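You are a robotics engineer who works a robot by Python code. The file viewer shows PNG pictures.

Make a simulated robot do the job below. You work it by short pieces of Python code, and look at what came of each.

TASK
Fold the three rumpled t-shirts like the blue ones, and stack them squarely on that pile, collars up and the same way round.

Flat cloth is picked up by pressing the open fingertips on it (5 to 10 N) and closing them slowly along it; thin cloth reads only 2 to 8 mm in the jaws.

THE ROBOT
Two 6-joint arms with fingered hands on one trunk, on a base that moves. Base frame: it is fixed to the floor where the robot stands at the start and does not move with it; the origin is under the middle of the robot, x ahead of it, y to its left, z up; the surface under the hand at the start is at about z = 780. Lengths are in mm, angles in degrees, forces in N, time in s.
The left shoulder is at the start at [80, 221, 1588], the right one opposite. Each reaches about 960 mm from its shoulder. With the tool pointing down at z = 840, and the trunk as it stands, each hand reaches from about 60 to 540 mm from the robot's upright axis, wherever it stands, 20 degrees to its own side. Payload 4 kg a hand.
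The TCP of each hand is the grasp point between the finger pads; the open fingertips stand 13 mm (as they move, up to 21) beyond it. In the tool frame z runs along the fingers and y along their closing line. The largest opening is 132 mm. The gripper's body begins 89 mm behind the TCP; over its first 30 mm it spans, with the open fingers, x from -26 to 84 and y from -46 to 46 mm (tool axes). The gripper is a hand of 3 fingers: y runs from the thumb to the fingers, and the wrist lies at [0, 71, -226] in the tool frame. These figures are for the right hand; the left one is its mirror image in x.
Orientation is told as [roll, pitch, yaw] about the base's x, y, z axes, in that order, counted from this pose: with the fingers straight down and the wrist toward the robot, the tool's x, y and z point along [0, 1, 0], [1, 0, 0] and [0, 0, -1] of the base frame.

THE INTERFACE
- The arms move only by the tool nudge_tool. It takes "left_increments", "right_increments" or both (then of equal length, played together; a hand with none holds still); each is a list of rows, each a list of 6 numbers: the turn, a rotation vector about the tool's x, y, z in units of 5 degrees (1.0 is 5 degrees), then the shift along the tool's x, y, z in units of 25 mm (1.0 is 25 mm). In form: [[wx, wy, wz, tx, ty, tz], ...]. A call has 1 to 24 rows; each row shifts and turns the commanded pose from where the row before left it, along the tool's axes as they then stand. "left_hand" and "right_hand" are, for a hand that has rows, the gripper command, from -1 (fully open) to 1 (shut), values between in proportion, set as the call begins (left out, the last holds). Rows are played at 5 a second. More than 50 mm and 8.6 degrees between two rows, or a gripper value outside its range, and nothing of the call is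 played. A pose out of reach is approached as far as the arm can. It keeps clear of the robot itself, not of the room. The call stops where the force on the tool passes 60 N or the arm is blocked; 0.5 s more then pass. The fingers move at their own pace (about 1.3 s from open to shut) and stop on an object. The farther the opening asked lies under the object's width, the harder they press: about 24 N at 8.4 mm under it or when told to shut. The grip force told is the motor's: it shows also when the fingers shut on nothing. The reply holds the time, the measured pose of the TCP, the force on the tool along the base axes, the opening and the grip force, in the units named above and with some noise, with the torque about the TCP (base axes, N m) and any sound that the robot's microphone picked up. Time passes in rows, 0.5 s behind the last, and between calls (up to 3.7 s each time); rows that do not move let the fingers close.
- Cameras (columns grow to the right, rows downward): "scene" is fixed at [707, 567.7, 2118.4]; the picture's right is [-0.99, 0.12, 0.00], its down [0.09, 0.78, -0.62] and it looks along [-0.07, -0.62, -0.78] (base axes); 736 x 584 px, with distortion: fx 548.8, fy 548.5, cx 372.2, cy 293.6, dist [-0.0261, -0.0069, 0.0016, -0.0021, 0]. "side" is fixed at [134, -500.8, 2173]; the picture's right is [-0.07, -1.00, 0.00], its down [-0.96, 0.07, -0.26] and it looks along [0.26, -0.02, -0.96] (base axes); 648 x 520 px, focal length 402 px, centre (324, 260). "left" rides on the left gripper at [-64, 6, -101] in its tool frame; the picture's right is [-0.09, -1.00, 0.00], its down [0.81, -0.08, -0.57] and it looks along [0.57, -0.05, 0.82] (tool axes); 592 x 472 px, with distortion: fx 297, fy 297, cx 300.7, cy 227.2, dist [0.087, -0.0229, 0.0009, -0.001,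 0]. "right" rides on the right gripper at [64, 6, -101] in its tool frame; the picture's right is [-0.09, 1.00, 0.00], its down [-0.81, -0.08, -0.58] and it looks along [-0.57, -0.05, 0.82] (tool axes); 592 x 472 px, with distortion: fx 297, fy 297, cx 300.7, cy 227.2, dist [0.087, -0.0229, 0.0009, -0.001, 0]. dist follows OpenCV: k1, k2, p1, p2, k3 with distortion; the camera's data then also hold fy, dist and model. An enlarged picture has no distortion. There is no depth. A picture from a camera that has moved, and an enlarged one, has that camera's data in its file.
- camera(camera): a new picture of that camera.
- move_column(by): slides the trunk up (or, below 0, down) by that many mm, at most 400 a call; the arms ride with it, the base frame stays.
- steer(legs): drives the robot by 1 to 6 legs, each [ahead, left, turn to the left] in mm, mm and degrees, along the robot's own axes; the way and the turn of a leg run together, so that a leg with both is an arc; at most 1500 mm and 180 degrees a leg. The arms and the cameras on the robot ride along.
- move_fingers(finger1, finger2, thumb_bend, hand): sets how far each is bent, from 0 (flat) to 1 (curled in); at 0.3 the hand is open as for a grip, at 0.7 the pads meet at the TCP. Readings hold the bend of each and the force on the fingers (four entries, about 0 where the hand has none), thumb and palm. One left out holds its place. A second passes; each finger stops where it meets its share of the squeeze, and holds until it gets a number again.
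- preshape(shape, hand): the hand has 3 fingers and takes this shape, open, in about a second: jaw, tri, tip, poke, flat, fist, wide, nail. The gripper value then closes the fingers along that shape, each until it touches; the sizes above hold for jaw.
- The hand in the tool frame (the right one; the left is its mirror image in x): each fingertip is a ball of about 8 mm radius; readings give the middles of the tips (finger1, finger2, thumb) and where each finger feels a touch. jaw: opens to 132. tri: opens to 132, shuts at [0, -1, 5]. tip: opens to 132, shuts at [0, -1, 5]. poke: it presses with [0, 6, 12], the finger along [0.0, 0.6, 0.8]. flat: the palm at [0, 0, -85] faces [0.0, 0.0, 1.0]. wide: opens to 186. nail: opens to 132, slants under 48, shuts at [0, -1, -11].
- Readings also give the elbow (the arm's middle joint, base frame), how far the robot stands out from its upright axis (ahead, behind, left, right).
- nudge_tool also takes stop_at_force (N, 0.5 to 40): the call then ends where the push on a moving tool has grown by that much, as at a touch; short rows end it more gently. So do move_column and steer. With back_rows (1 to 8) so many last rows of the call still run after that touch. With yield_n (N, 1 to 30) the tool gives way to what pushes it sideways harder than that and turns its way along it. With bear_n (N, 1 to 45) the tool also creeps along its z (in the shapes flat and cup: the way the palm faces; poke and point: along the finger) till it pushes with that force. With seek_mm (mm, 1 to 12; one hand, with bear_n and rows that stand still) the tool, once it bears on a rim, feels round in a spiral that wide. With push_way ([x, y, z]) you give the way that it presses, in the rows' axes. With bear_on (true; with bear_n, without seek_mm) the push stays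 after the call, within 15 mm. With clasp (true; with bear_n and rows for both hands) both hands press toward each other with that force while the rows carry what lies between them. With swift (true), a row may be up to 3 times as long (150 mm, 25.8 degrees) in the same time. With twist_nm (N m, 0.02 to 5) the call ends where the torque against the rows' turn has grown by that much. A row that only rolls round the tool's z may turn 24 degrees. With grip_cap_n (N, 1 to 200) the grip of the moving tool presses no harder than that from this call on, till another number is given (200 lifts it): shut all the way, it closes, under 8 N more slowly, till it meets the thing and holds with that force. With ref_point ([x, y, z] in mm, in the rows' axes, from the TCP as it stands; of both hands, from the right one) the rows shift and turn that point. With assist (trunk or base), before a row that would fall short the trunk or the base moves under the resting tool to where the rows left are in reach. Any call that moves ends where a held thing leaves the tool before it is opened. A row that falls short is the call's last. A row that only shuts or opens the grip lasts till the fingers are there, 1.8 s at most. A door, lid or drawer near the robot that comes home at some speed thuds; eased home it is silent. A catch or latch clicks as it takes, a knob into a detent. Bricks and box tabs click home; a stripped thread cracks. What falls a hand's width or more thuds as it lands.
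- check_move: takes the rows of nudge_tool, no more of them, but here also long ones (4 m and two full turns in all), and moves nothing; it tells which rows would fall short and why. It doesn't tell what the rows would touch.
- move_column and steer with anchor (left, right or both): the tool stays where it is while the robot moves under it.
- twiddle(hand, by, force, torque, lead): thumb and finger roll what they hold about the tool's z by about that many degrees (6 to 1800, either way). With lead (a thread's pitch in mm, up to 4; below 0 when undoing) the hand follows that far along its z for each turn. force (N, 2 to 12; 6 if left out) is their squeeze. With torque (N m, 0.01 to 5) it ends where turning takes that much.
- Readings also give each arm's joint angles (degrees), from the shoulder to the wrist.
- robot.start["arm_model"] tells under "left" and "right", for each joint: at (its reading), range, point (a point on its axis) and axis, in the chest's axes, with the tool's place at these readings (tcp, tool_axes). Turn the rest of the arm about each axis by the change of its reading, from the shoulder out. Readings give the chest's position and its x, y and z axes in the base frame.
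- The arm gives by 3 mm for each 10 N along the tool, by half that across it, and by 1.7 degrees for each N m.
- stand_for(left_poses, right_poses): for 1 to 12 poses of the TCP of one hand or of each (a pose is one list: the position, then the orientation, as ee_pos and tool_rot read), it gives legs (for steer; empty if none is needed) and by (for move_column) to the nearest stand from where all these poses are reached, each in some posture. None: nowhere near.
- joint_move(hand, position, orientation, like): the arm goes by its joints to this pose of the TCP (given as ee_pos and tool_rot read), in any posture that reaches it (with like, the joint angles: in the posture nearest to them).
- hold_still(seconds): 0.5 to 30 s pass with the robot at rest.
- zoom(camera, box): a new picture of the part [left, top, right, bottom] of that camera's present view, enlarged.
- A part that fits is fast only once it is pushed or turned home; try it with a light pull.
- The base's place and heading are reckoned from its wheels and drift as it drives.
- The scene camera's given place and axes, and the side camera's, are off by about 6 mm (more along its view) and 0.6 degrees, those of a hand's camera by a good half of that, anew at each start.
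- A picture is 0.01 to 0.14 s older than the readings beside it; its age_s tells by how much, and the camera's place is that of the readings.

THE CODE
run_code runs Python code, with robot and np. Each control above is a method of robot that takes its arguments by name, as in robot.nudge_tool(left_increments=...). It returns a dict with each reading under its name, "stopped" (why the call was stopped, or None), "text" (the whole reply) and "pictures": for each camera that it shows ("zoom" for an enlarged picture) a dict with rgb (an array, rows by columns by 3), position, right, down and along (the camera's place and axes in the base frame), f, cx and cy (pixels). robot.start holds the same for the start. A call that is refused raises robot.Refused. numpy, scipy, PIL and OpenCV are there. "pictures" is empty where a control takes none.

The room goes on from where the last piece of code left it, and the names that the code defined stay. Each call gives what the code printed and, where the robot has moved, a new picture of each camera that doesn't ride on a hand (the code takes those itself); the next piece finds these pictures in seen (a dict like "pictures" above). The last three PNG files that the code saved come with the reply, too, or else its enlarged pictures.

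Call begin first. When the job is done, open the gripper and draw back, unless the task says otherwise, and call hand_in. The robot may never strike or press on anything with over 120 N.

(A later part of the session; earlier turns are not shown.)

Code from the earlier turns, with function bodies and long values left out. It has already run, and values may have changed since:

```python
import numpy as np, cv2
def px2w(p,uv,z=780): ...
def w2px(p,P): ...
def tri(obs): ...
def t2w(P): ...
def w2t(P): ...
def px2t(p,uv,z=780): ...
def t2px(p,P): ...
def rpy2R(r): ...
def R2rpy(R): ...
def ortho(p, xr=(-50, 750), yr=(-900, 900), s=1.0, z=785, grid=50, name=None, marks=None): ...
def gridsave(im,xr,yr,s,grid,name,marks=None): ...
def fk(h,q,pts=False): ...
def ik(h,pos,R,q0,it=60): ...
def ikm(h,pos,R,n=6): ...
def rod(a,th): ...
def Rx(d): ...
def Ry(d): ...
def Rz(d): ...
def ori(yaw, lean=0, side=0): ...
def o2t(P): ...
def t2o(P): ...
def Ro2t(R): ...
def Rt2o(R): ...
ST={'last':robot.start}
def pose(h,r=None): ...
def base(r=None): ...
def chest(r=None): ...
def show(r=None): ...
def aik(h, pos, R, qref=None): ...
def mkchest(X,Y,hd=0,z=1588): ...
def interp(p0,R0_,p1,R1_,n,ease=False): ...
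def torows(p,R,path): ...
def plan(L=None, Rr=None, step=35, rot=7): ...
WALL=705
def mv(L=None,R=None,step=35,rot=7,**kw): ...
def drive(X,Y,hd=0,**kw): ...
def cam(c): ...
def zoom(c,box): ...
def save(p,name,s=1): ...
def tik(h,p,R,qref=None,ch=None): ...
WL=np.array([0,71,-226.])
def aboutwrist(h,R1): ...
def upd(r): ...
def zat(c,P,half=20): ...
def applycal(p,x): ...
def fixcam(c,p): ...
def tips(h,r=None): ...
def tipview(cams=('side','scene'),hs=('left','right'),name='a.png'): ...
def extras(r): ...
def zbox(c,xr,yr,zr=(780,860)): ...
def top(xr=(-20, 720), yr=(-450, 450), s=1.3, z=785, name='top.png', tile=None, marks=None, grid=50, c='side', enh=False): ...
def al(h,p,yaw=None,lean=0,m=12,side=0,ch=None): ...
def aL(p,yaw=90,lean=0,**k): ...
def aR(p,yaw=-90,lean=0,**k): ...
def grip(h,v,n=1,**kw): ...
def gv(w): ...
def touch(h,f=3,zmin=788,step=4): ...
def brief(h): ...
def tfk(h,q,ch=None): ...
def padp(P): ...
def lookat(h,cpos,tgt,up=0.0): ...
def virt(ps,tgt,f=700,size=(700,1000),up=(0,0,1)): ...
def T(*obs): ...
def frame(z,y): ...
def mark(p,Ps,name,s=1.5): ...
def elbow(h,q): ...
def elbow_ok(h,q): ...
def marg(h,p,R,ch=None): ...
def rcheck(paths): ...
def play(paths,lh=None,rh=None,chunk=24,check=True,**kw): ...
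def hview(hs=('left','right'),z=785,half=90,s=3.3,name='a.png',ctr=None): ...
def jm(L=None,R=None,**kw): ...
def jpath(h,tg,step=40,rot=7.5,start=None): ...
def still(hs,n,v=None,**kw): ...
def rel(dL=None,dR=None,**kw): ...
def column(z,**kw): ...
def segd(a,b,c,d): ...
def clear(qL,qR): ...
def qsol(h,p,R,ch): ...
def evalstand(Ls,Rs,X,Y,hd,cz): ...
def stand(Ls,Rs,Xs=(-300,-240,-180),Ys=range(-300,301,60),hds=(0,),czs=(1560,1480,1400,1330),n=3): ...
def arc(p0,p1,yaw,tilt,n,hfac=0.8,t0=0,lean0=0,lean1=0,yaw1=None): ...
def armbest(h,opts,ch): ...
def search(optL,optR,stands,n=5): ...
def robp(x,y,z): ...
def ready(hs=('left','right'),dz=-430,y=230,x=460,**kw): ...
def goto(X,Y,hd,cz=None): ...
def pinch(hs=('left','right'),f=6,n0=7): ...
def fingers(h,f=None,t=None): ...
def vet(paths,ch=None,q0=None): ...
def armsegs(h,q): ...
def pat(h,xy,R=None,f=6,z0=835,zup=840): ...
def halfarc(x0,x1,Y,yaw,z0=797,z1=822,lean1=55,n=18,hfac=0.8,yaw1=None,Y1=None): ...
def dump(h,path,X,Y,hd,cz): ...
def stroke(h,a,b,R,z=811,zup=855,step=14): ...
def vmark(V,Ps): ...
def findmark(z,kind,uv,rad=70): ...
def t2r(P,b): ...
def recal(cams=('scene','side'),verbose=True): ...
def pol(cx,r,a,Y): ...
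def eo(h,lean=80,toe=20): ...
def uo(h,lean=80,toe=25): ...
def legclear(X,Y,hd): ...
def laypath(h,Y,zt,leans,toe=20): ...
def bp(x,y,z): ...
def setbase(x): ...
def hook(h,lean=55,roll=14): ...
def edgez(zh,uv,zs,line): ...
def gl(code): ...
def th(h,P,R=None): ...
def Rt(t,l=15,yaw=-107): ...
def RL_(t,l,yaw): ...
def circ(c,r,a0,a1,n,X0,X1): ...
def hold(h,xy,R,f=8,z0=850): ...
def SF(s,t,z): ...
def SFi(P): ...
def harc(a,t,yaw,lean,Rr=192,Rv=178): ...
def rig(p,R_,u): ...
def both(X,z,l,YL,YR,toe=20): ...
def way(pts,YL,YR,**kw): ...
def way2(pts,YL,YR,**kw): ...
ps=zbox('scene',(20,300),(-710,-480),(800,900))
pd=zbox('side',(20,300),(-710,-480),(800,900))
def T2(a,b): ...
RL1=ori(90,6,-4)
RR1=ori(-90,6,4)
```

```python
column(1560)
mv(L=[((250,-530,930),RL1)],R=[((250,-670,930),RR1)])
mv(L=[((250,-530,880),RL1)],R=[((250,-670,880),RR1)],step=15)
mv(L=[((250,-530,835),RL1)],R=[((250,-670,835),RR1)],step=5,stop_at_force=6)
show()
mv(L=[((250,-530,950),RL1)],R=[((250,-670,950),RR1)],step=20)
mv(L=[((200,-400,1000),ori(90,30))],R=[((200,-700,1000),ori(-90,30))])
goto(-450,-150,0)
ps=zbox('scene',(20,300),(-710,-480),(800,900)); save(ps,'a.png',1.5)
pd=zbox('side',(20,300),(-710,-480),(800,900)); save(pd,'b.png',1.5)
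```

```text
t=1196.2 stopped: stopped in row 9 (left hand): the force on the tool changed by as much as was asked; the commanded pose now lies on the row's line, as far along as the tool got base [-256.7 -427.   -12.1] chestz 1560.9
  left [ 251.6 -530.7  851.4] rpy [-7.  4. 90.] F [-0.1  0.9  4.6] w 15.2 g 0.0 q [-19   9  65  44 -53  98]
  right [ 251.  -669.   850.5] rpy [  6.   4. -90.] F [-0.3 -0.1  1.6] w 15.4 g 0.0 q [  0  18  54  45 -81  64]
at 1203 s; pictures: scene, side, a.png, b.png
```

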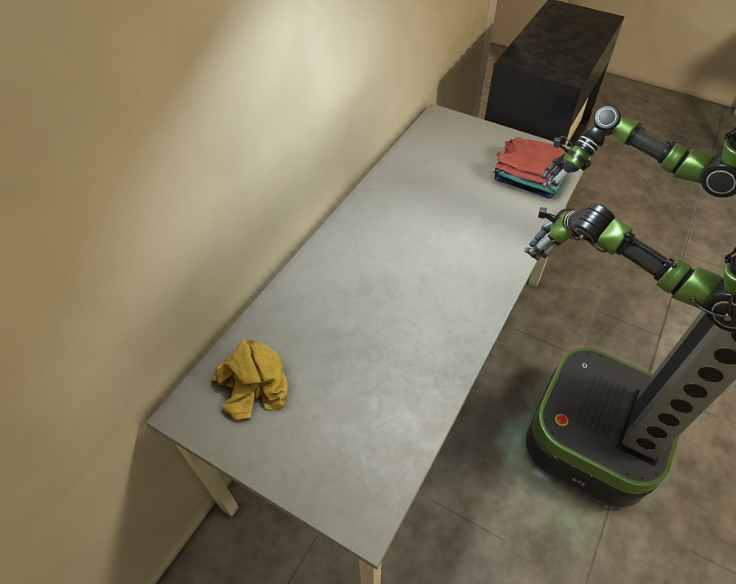

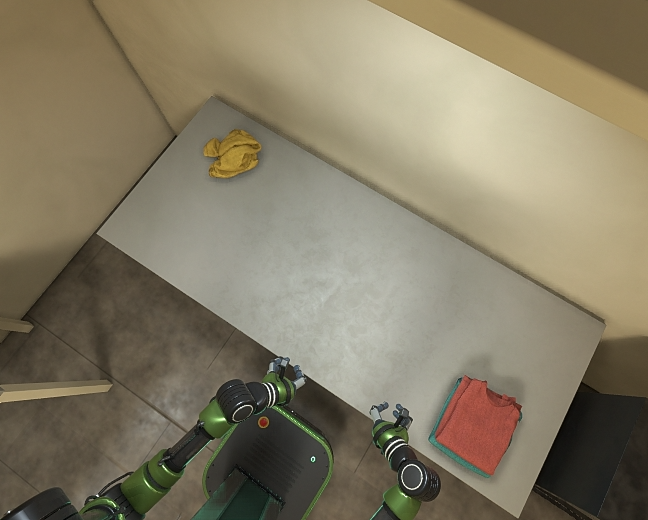

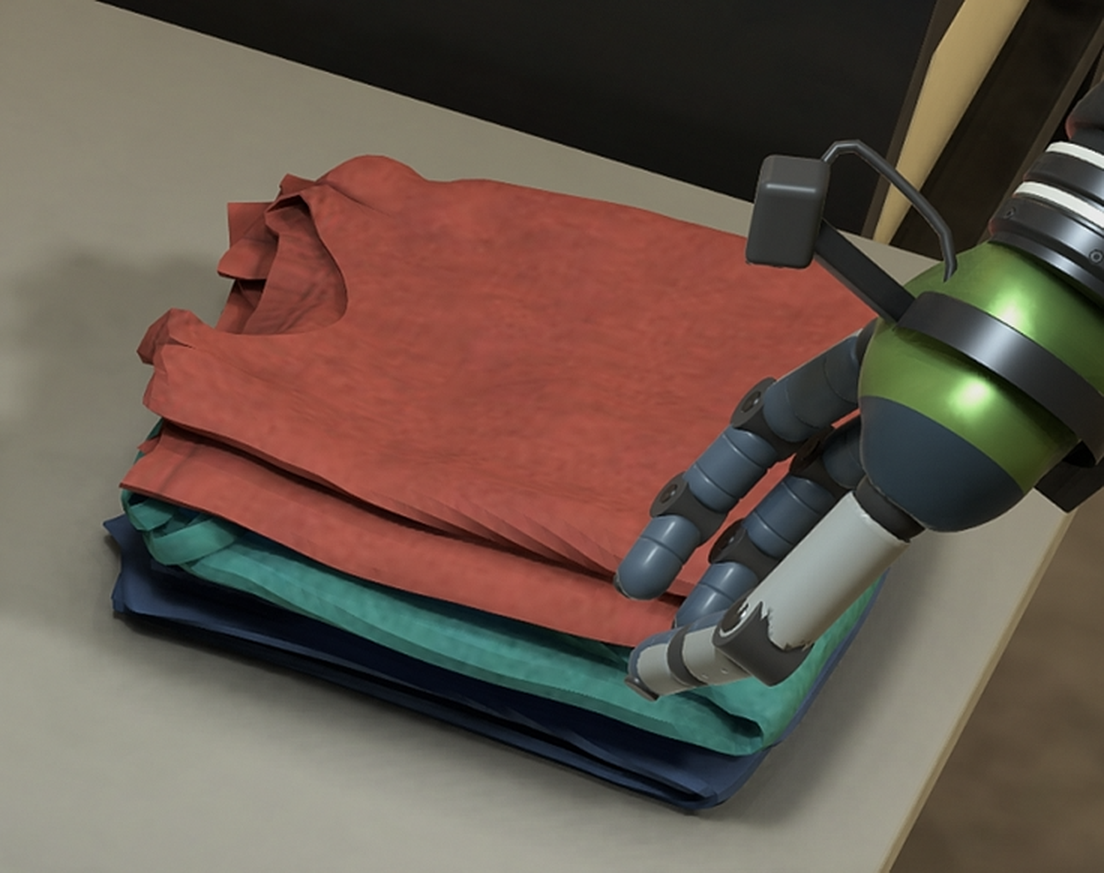

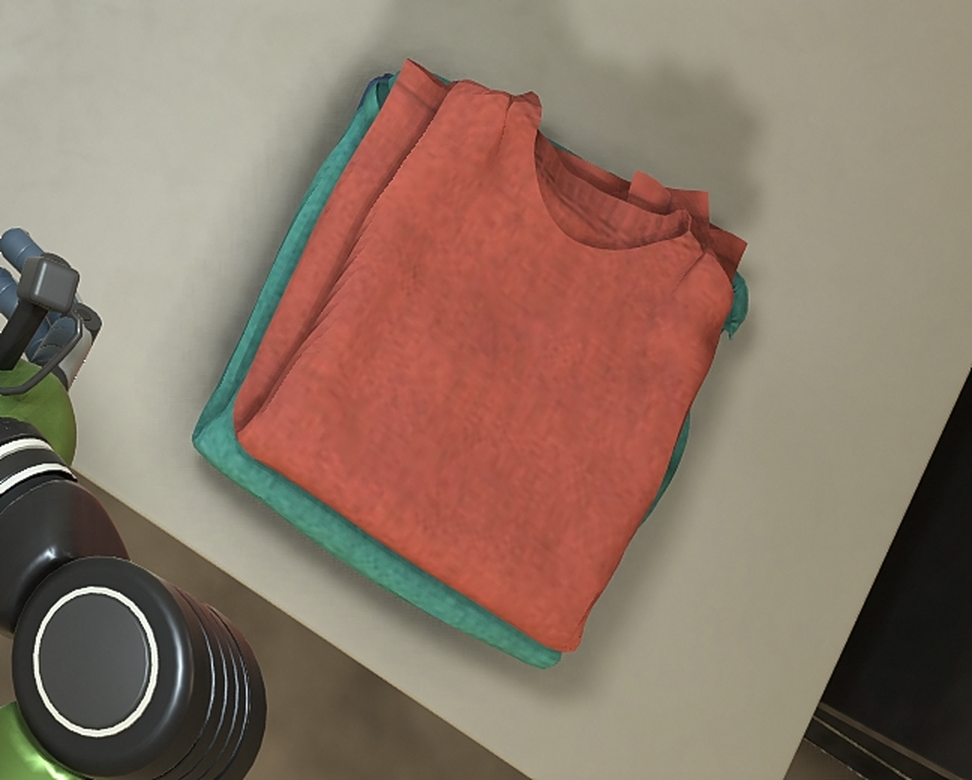

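```python
goto(-300,380,0)
recal()
top(xr=(380,680),yr=(480,760),s=3.6,name='a.png',grid=25,z=800)
p=zbox('scene',(400,640),(500,730),(780,850)); save(p,'b.png',1.6)
```

```text
recal ['red', 'led'] [16.57  2.8  -0.07]
at 1206 s; pictures: scene, side, a.png, b.png
```

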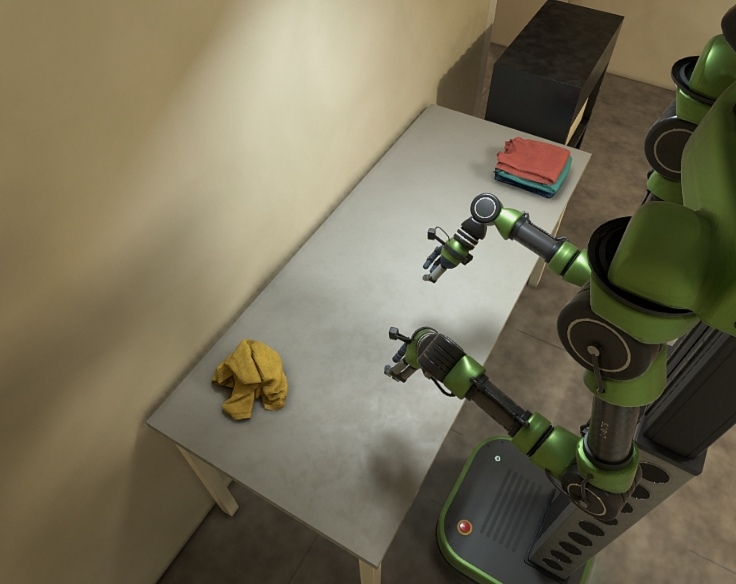

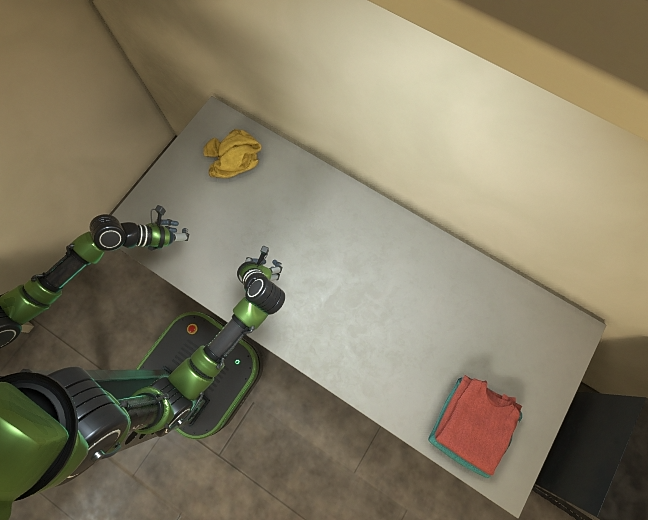

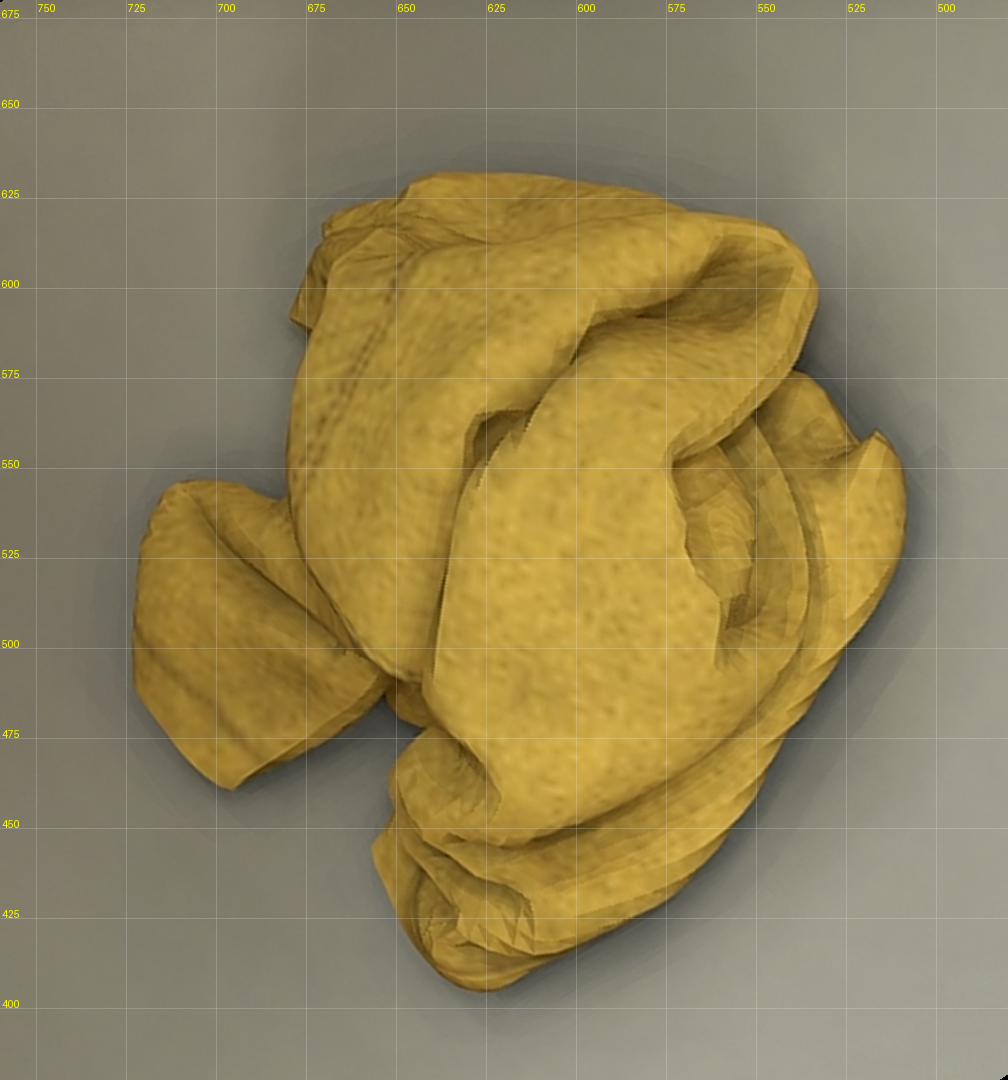

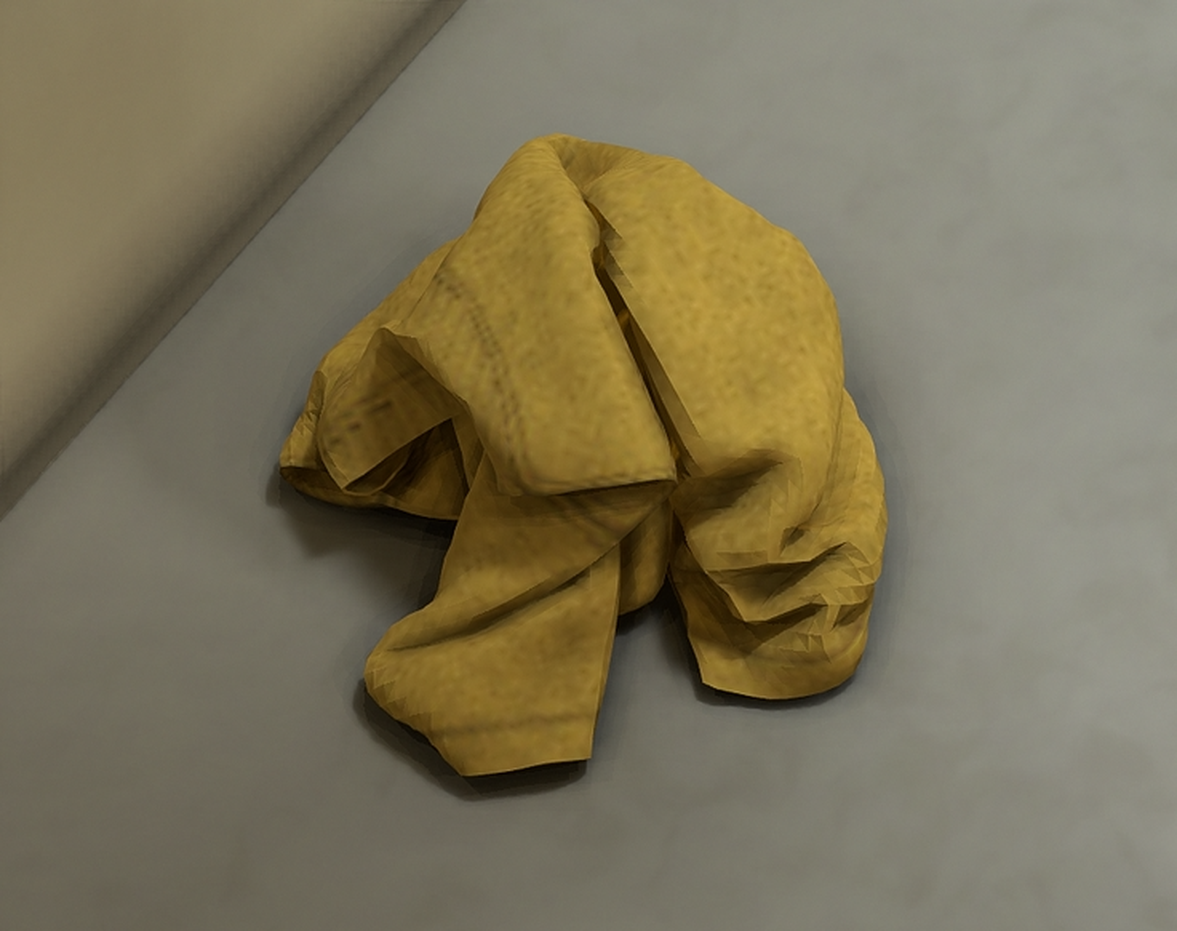

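```python
import inspect
show() if False else None
print(base())
```

```text
[-2.89403322e+02  3.74645216e+02 -1.36797771e-01]
at 1206 s; pictures: none, as the robot has not moved
```

```python
top((360,700),(440,800),2.4,790,'a.png')
z=zbox('scene',(400,640),(500,740),(780,860)); save(z,'b.png',1.3)
z2=zbox('side',(400,640),(500,740),(780,860)); save(z2,'c.png',1.3)
```

```text
at 1206 s; pictures: a.png, b.png, c.png
```

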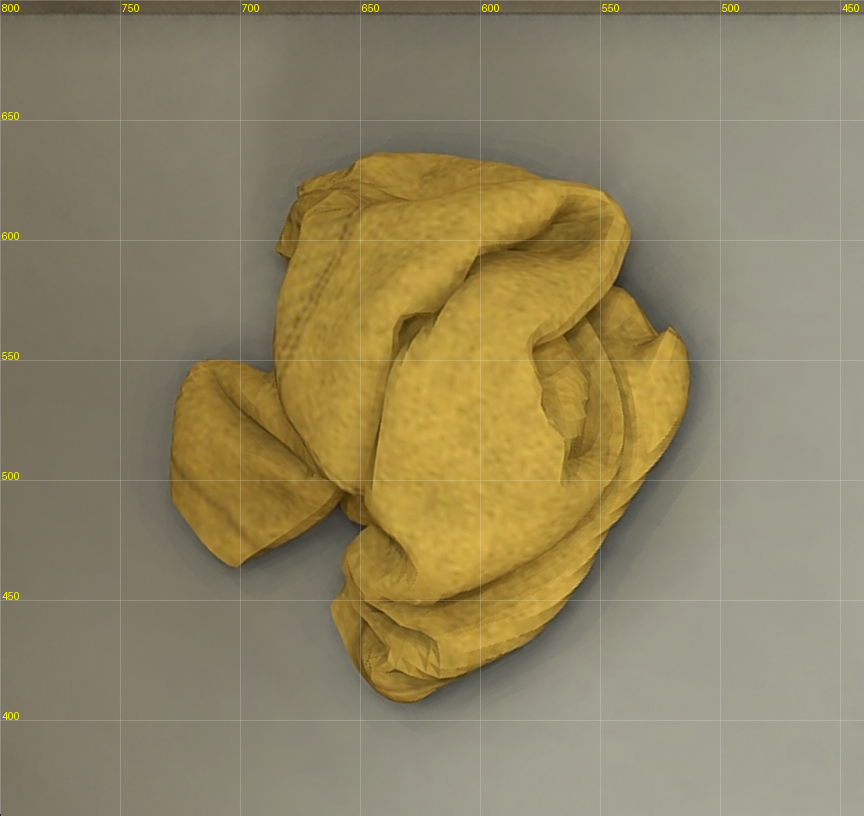

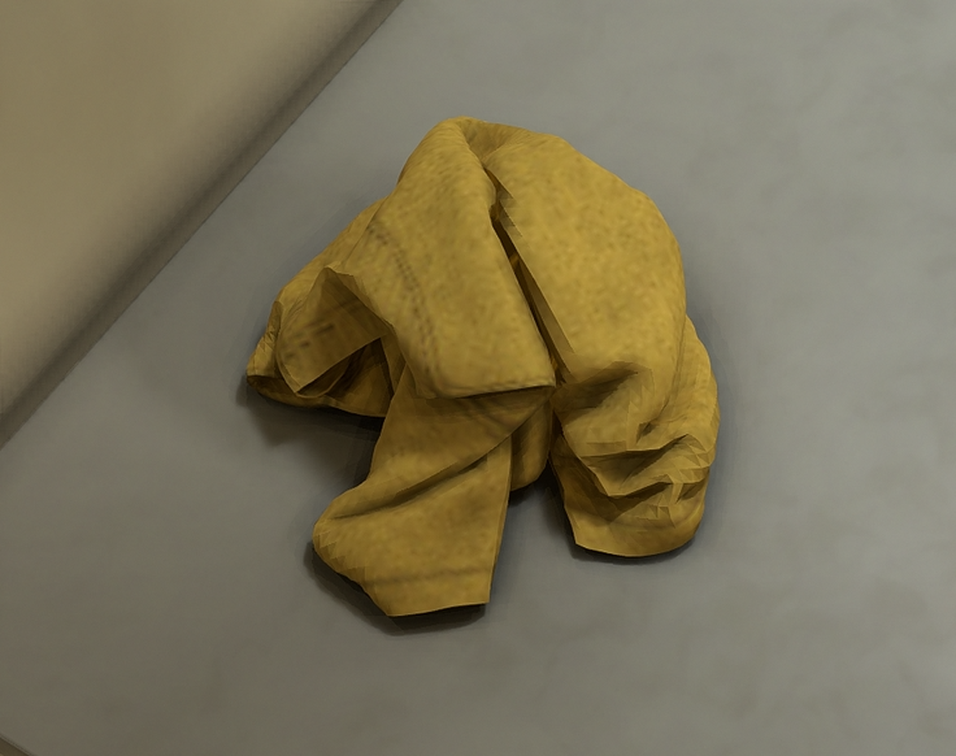

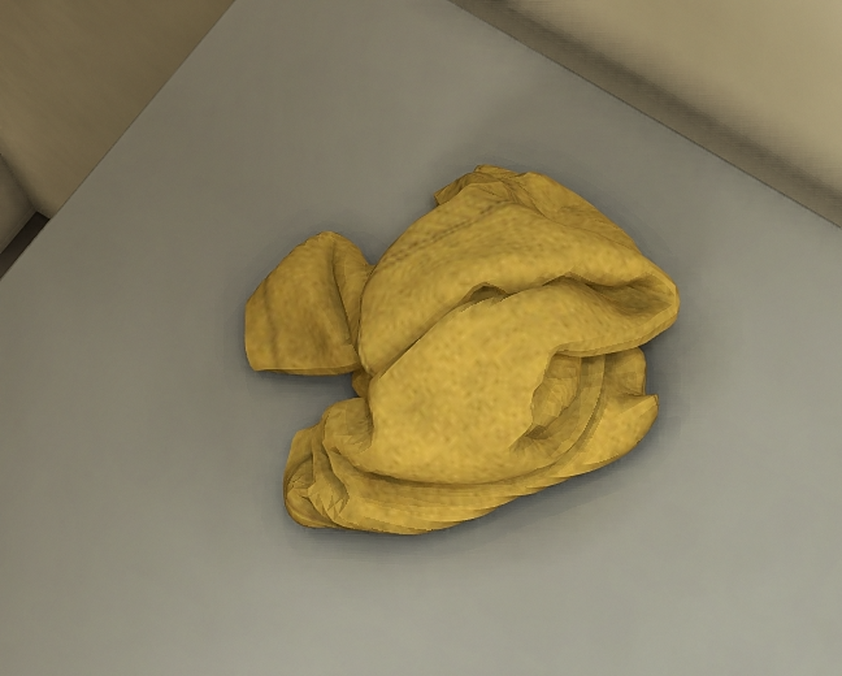

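```python
p=cam('side'); save(p,'a.png',1.6)
p=cam('scene'); save(p,'b.png',1.4)
P=np.array([484,694,800.])
for yaw in (-50,-20,10,40,70,130):
  for (X,Y,hd,cz) in [(-140,430,45,1450),(-150,430,35,1450),(-160,400,45,1420),(-140,440,30,1420)]:
    m,c=evalstand([],[(P,ori(yaw)),(P+[0,0,80],ori(yaw))],X,Y,hd,cz)
    print(yaw,(X,Y,hd,cz),round(m,1),round(legclear(X,-Y,-hd)))
show()
```

```text
-50 (-140, 430, 45, 1450) 19.7 64
-50 (-150, 430, 35, 1450) -1 43
-50 (-160, 400, 45, 1420) 19.8 99
-50 (-140, 440, 30, 1420) 15.2 15
-20 (-140, 430, 45, 1450) 4.6 64
-20 (-150, 430, 35, 1450) -1 43
-20 (-160, 400, 45, 1420) -1 99
-20 (-140, 440, 30, 1420) -1 15
10 (-140, 430, 45, 1450) -1 64
10 (-150, 430, 35, 1450) -1 43
10 (-160, 400, 45, 1420) -1 99
10 (-140, 440, 30, 1420) -1 15
40 (-140, 430, 45, 1450) -1 64
40 (-150, 430, 35, 1450) -1 43
40 (-160, 400, 45, 1420) -1 99
40 (-140, 440, 30, 1420) -1 15
70 (-140, 430, 45, 1450) -1 64
70 (-150, 430, 35, 1450) -1 43
70 (-160, 400, 45, 1420) -1 99
70 (-140, 440, 30, 1420) -1 15
130 (-140, 430, 45, 1450) 18.2 64
130 (-150, 430, 35, 1450) -1 43
130 (-160, 400, 45, 1420) 17.5 99
130 (-140, 440, 30, 1420) -1 15
t=1205.9 stopped: None base [-2.894e+02  3.746e+02 -1.000e-01] chestz 1559.6
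  left [ 147.4  494.3 1001.4] rpy [-30.  -0. 102.] F [ 0.2 -0.4 -0.1] w 15.2 g 0.1 q [-13 -22 118  30 -57  96]
  right [210.5 200.1 999.7] rpy [ 30.   0. -78.] F [-0.1  0.  -0.2] w 17.4 g 0.1 q [  8  -7 106  47 -87  62]
at 1206 s; pictures: a.png, b.png
```

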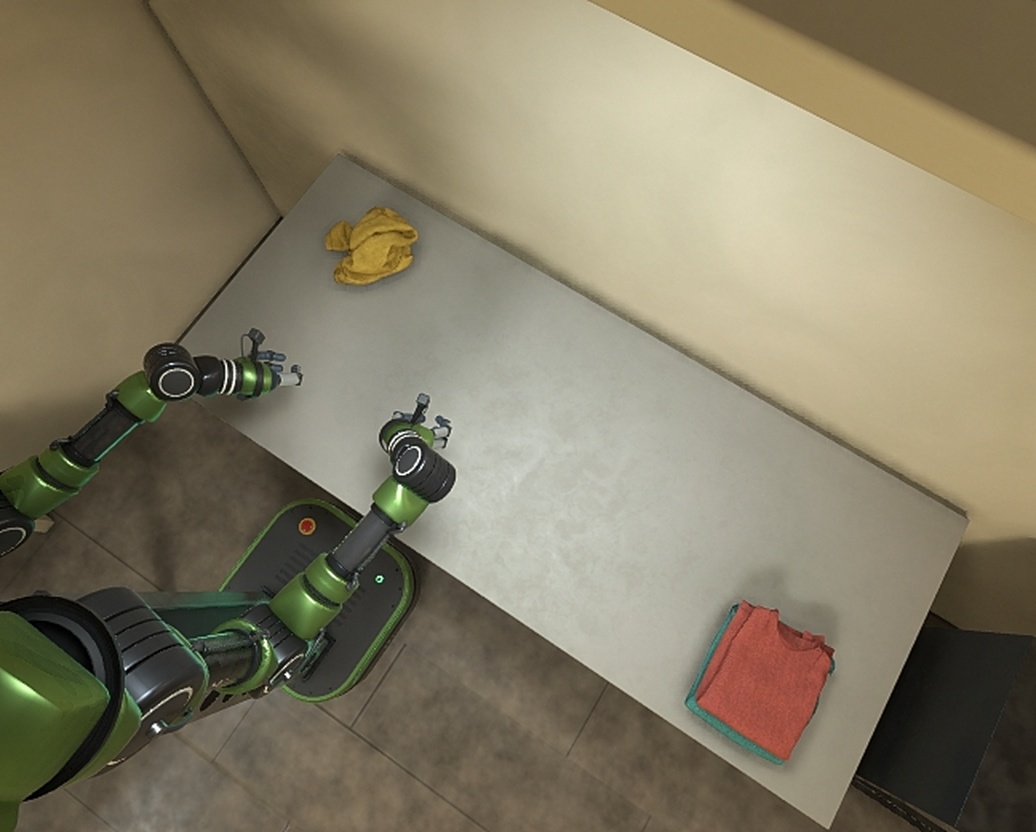

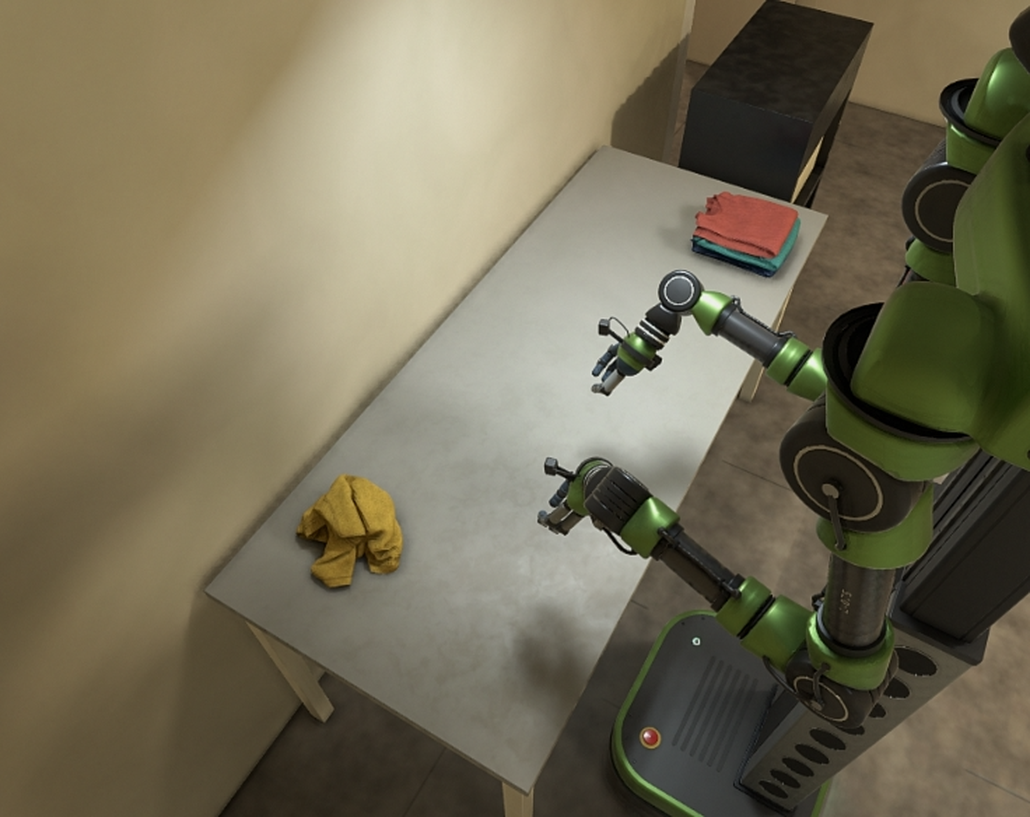

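```python
p=cam('side')
for uv in [(283,218),(178,343),(50,512)]:
    print(px2t(p,np.array(uv)/1.6,0).round())
print(WL, WALL)
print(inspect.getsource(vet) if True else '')
```

```text
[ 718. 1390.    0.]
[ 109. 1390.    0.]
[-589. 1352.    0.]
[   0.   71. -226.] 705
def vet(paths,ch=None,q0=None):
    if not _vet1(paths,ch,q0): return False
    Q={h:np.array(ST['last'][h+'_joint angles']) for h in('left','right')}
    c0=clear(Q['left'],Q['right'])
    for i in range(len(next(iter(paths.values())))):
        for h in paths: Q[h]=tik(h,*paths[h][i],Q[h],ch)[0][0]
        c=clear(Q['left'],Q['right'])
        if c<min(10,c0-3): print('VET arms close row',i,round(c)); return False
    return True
at 1206 s; pictures: none, as the robot has not moved
```

```python
P=np.array([503,702,795.])
for yaw in (-160,-145,-130,-110,-80):
  for (X,Y,hd,cz) in [(-140,430,45,1450),(-160,420,45,1430),(-150,420,40,1450)]:
    m,c=evalstand([],[(P,ori(yaw)),(P+[0,0,100],ori(yaw))],X,Y,hd,cz)
    print(yaw,(X,Y,hd,cz),round(m,1),round(legclear(X,-Y,-hd)))
```

```text
-160 (-140, 430, 45, 1450) 18.6 64
-160 (-160, 420, 45, 1430) 17.3 85
-160 (-150, 420, 40, 1450) 20.4 64
-145 (-140, 430, 45, 1450) -1 64
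-145 (-160, 420, 45, 1430) -1 85
-145 (-150, 420, 40, 1450) 0.9 64
-130 (-140, 430, 45, 1450) 4.0 64
-130 (-160, 420, 45, 1430) 4.4 85
-130 (-150, 420, 40, 1450) 3.2 64
-110 (-140, 430, 45, 1450) 28.5 64
-110 (-160, 420, 45, 1430) 28.3 85
-110 (-150, 420, 40, 1450) 28.5 64
-80 (-140, 430, 45, 1450) 35.3 64
-80 (-160, 420, 45, 1430) 34.4 85
-80 (-150, 420, 40, 1450) 29.1 64
at 1206 s; pictures: none, as the robot has not moved
```

```python
b=base()
mv(L=[(np.array([b[0]+380,b[1]+260,1180]),ori(100,40))],R=[(np.array([b[0]+480,b[1]-170,1120]),ori(-85,30))])
goto(-145,425,45,1450)
recal()
show()
ch=None
for yaw in (-165,-155,-120,-110):
    print(yaw,[(np.round(q),round(m,1)) for q,m in tik('right',np.array([503,700,800.]),ori(yaw),np.array(ST['last']['right_joint angles']))][:3])
```

```text
VET left row 4 elbow [ 107.  595. 1129.] [ -56.  173. -350.]
Traceback (most recent call last):
  File "code234", line 2, in <module>
    mv(L=[(np.array([b[0]+380,b[1]+260,1180]),ori(100,40))],R=[(np.array([b[0]+480,b[1]-170,1120]),ori(-85,30))])
    ~~^^^^^^^^^^^^^^^^^^^^^^^^^^^^^^^^^^^^^^^^^^^^^^^^^^^^^^^^^^^^^^^^^^^^^^^^^^^^^^^^^^^^^^^^^^^^^^^^^^^^^^^^^^^
  File "code32", line 39, in play
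    if check and not (vet(paths) and rcheck(paths)): raise Exception('vet failed')
                                                     ^^^^^^^^^^^^^^^^^^^^^^^^^^^^^
Exception: vet failed
at 1206 s; pictures: none, as the robot has not moved
```

```python
b=base()
jm(L=(np.array([b[0]+480,b[1]+180,1150]),ori(100,40)),R=(np.array([b[0]+520,b[1]-170,1130]),ori(-85,30)))
goto(-145,425,45,1450)
recal()
show()
for yaw in (-165,-155,-120,-110):
    print(yaw,[(np.round(q),round(m,1)) for q,m in tik('right',np.array([503,700,800.]),ori(yaw),np.array(ST['last']['right_joint angles']))][:3])
```

```text
recal ['red', 'red'] [7.95 1.85 0.  ]
t=1213.4 stopped: None base [-137.2  424.2   45.3] chestz 1452.4
  left [  73.2  900.8 1038.8] rpy [-40.   7. 143.] F [-0.2  0.3 -0.1] w 15.2 g 0.1 q [  7 -17 134  46 -78  84]
  right [ 348.9  684.3 1022. ] rpy [ 30.  -2. -40.] F [0.1 0.8 0. ] w 17.4 g 0.1 q [  3  -2 123  41 -96  85]
-165 [(array([  1.,  22.,   0.,  58., 155.,  47.,  41.]), np.float64(9.1)), (array([   1.,   22.,    0.,   58.,  -25.,  -47., -139.]), np.float64(32.7))]
-155 [(array([  2.,  21.,   0.,  60., 164.,  44.,  26.]), np.float64(0.5)), (array([   2.,   21.,    0.,   60.,  -16.,  -44., -154.]), np.float64(17.9))]
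-120 [(array([  7.,  22.,   0.,  59.,  20., -45., 149.]), np.float64(23.5)), (array([   7.,   22.,    0.,   59., -160.,   45.,  -31.]), np.float64(3.8))]
-110 [(array([  8.,  23.,   0.,  58.,  28., -49., 134.]), np.float64(37.7)), (array([   8.,   23.,    0.,   58., -152.,   49.,  -46.]), np.float64(11.8))]
at 1213 s; pictures: scene, side, 1614_zoom.png, 1615_zoom.png
```

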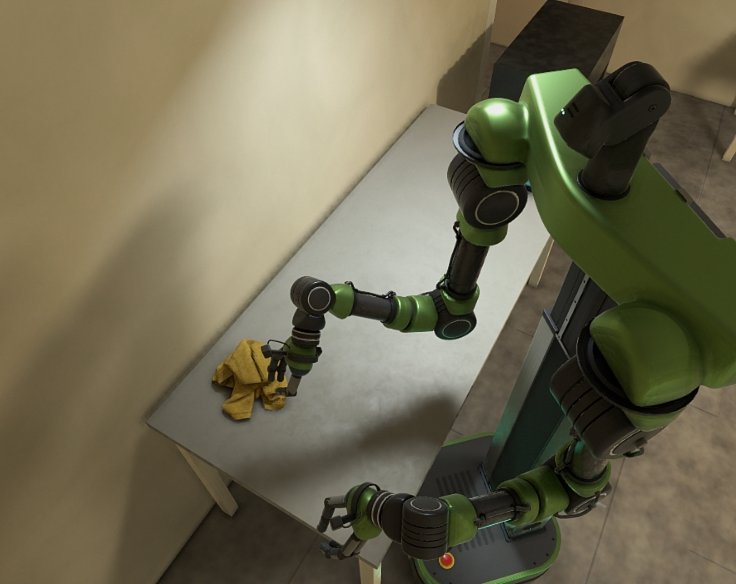

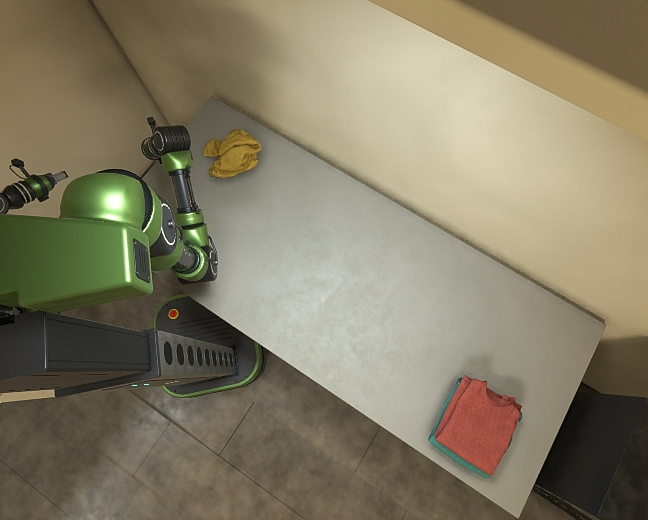

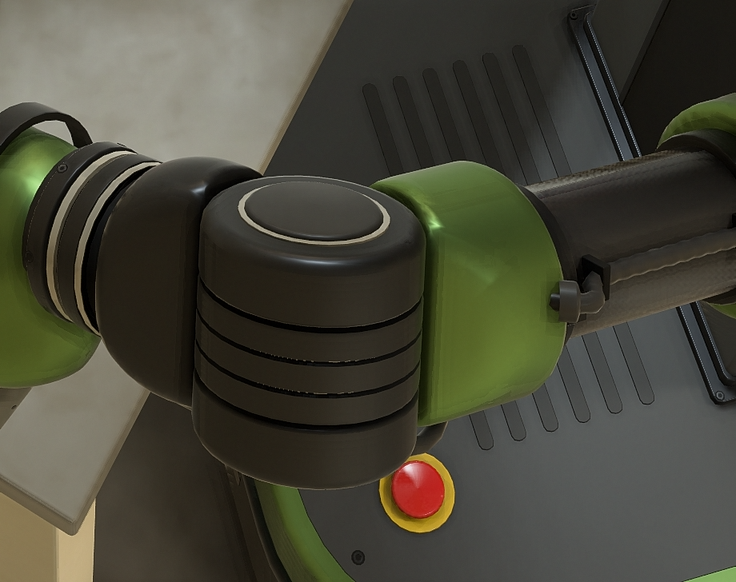

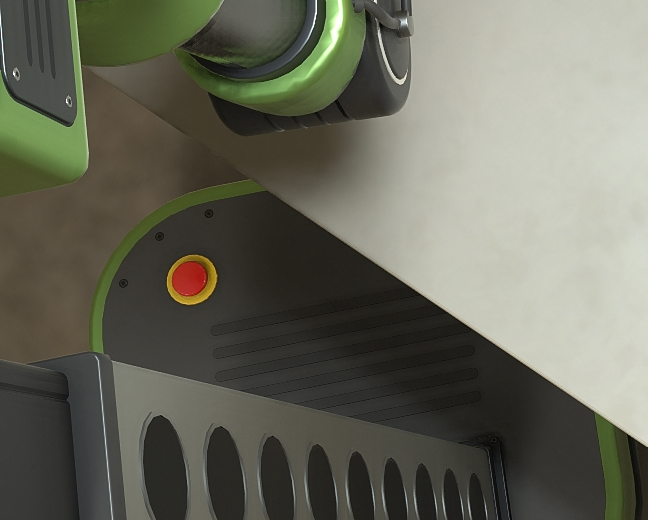

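```python
Ry_=ori(-120)
jm(R=((490,705,920),Ry_),rh=gv(36))
mv(R=[((500,703,860),Ry_)])
hview(('right',),z=788,half=90,s=4.5,name='a.png')
save(ST['camright'],'b.png',1.6)
tipview(hs=('right',),name='c.png')
brief('right')
```

```text
right t 1217.9 [501.3 703.6 860.5] F [ 1.  -0.3 -0.7] w 37.1 g 0.1 [0.1, 0.0, 0.0, 0.0, 0.0, 0.0]
at 1218 s; pictures: scene, side, a.png, b.png, c.png
```

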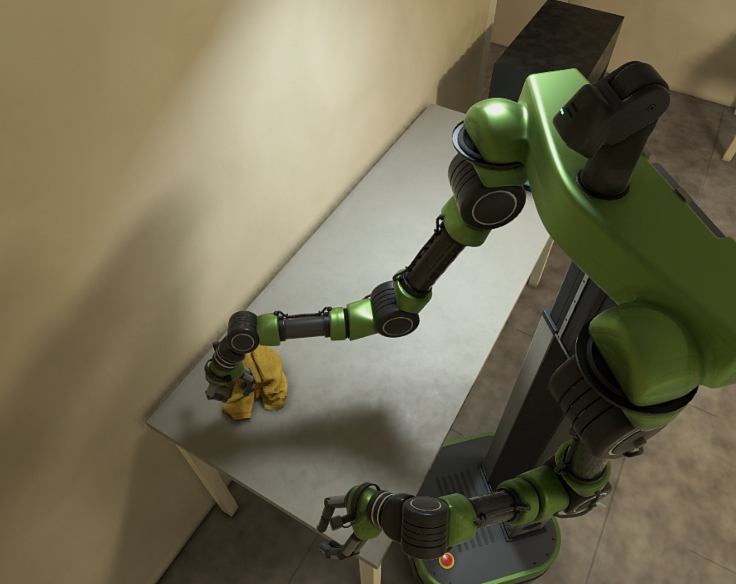

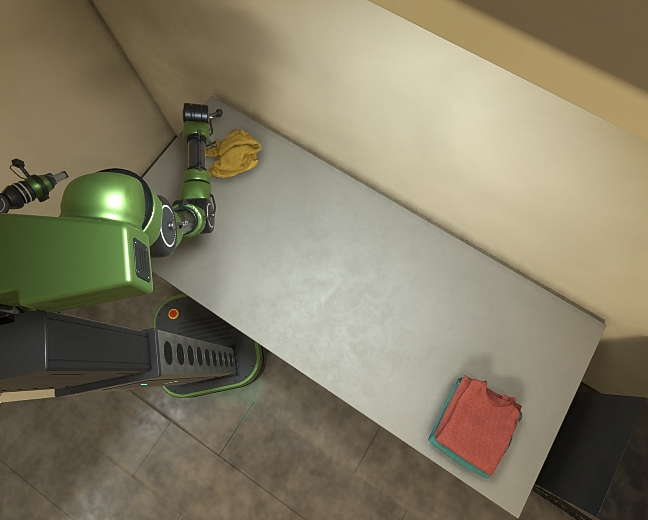

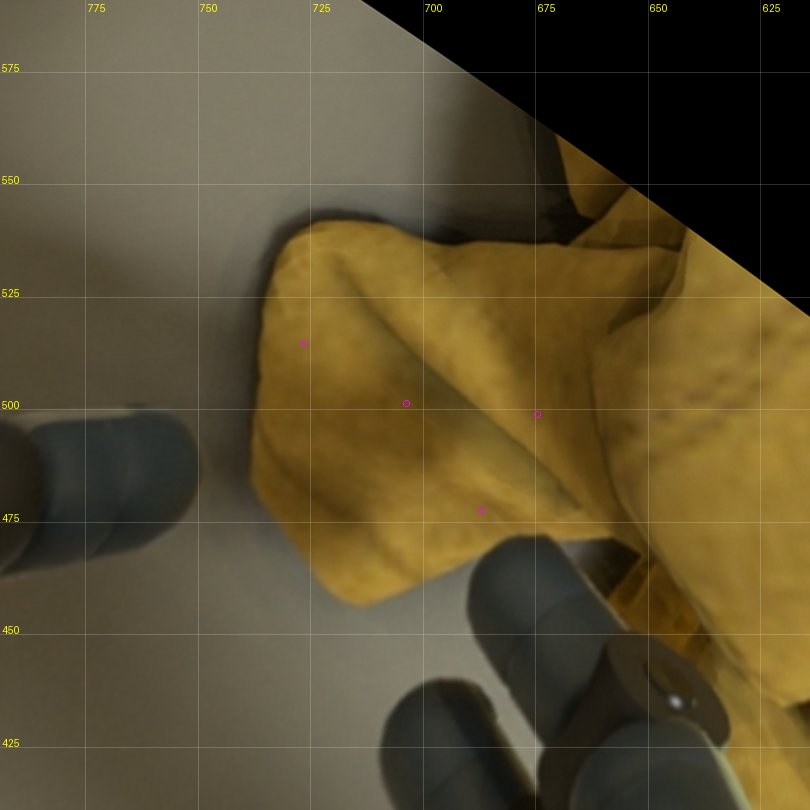

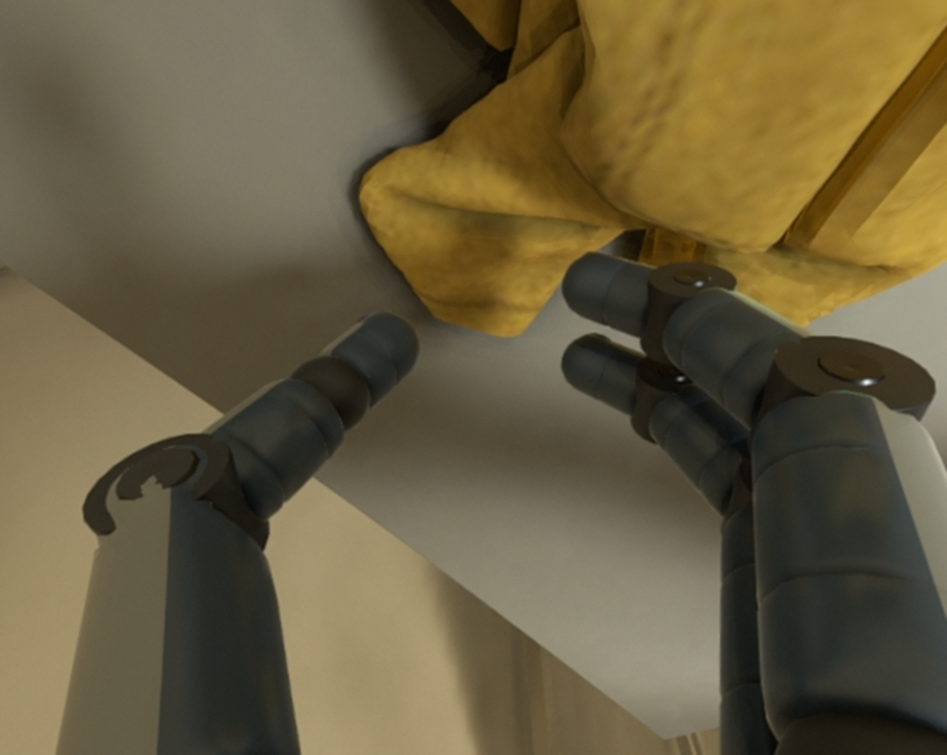

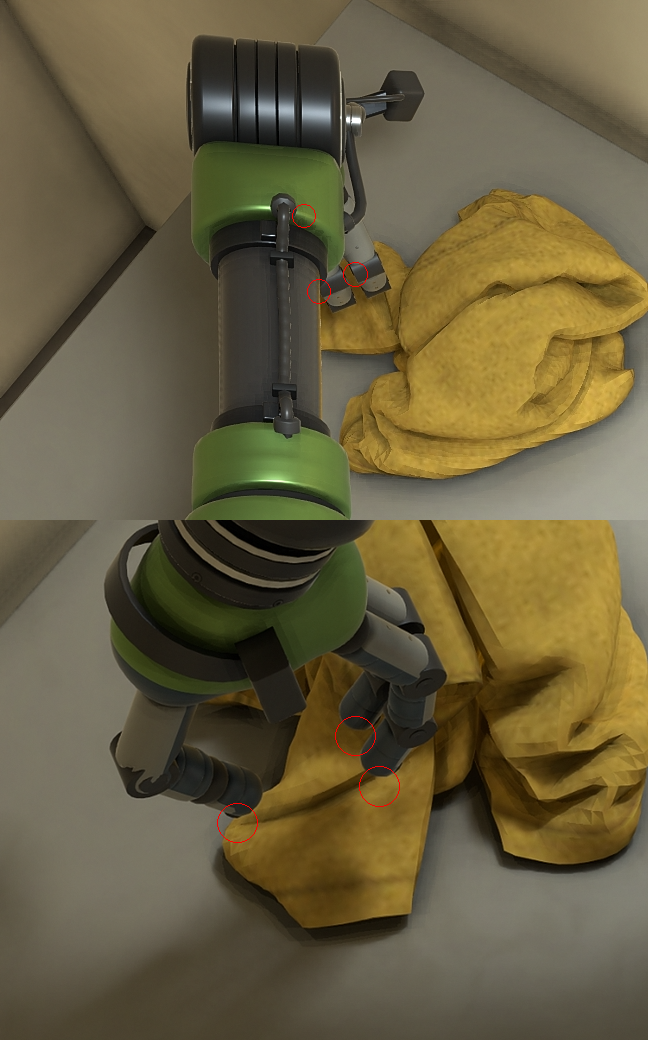

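```python
mv(R=[((498,706,825),Ry_),((498,706,806),Ry_)],step=12,grip_cap_n=24)
pinch(('right',),6)
mv(R=[((498,703,850),Ry_)],step=10)
brief('right')
save(cam('right'),'a.png',1.6)
save(zbox('scene',(400,640),(500,760),(780,900)),'b.png',1.3)
```

```text
right t 1221.3 [496.6 705.1 797.1] F [-0.9 -0.4  5.1] w 35.4 g 0.0 [0.0, 0.0, 0.1, 0.1, 0.0, 0.1]
    right t 1223.4 [498.3 705.7 798.1] F [-0.4 -1.6  5.6] w 0.0 g 24.7 [0.0, 0.1, 0.0, 0.0, 0.1, 0.0]
    right t 1226.2 [497.6 703.6 846.2] F [ 0.4 -0.1  0.1] w 0.0 g 23.8 [0.1, 0.0, 0.0, 0.0, 0.0, 0.0]
at 1226 s; pictures: scene, side, a.png, b.png
```

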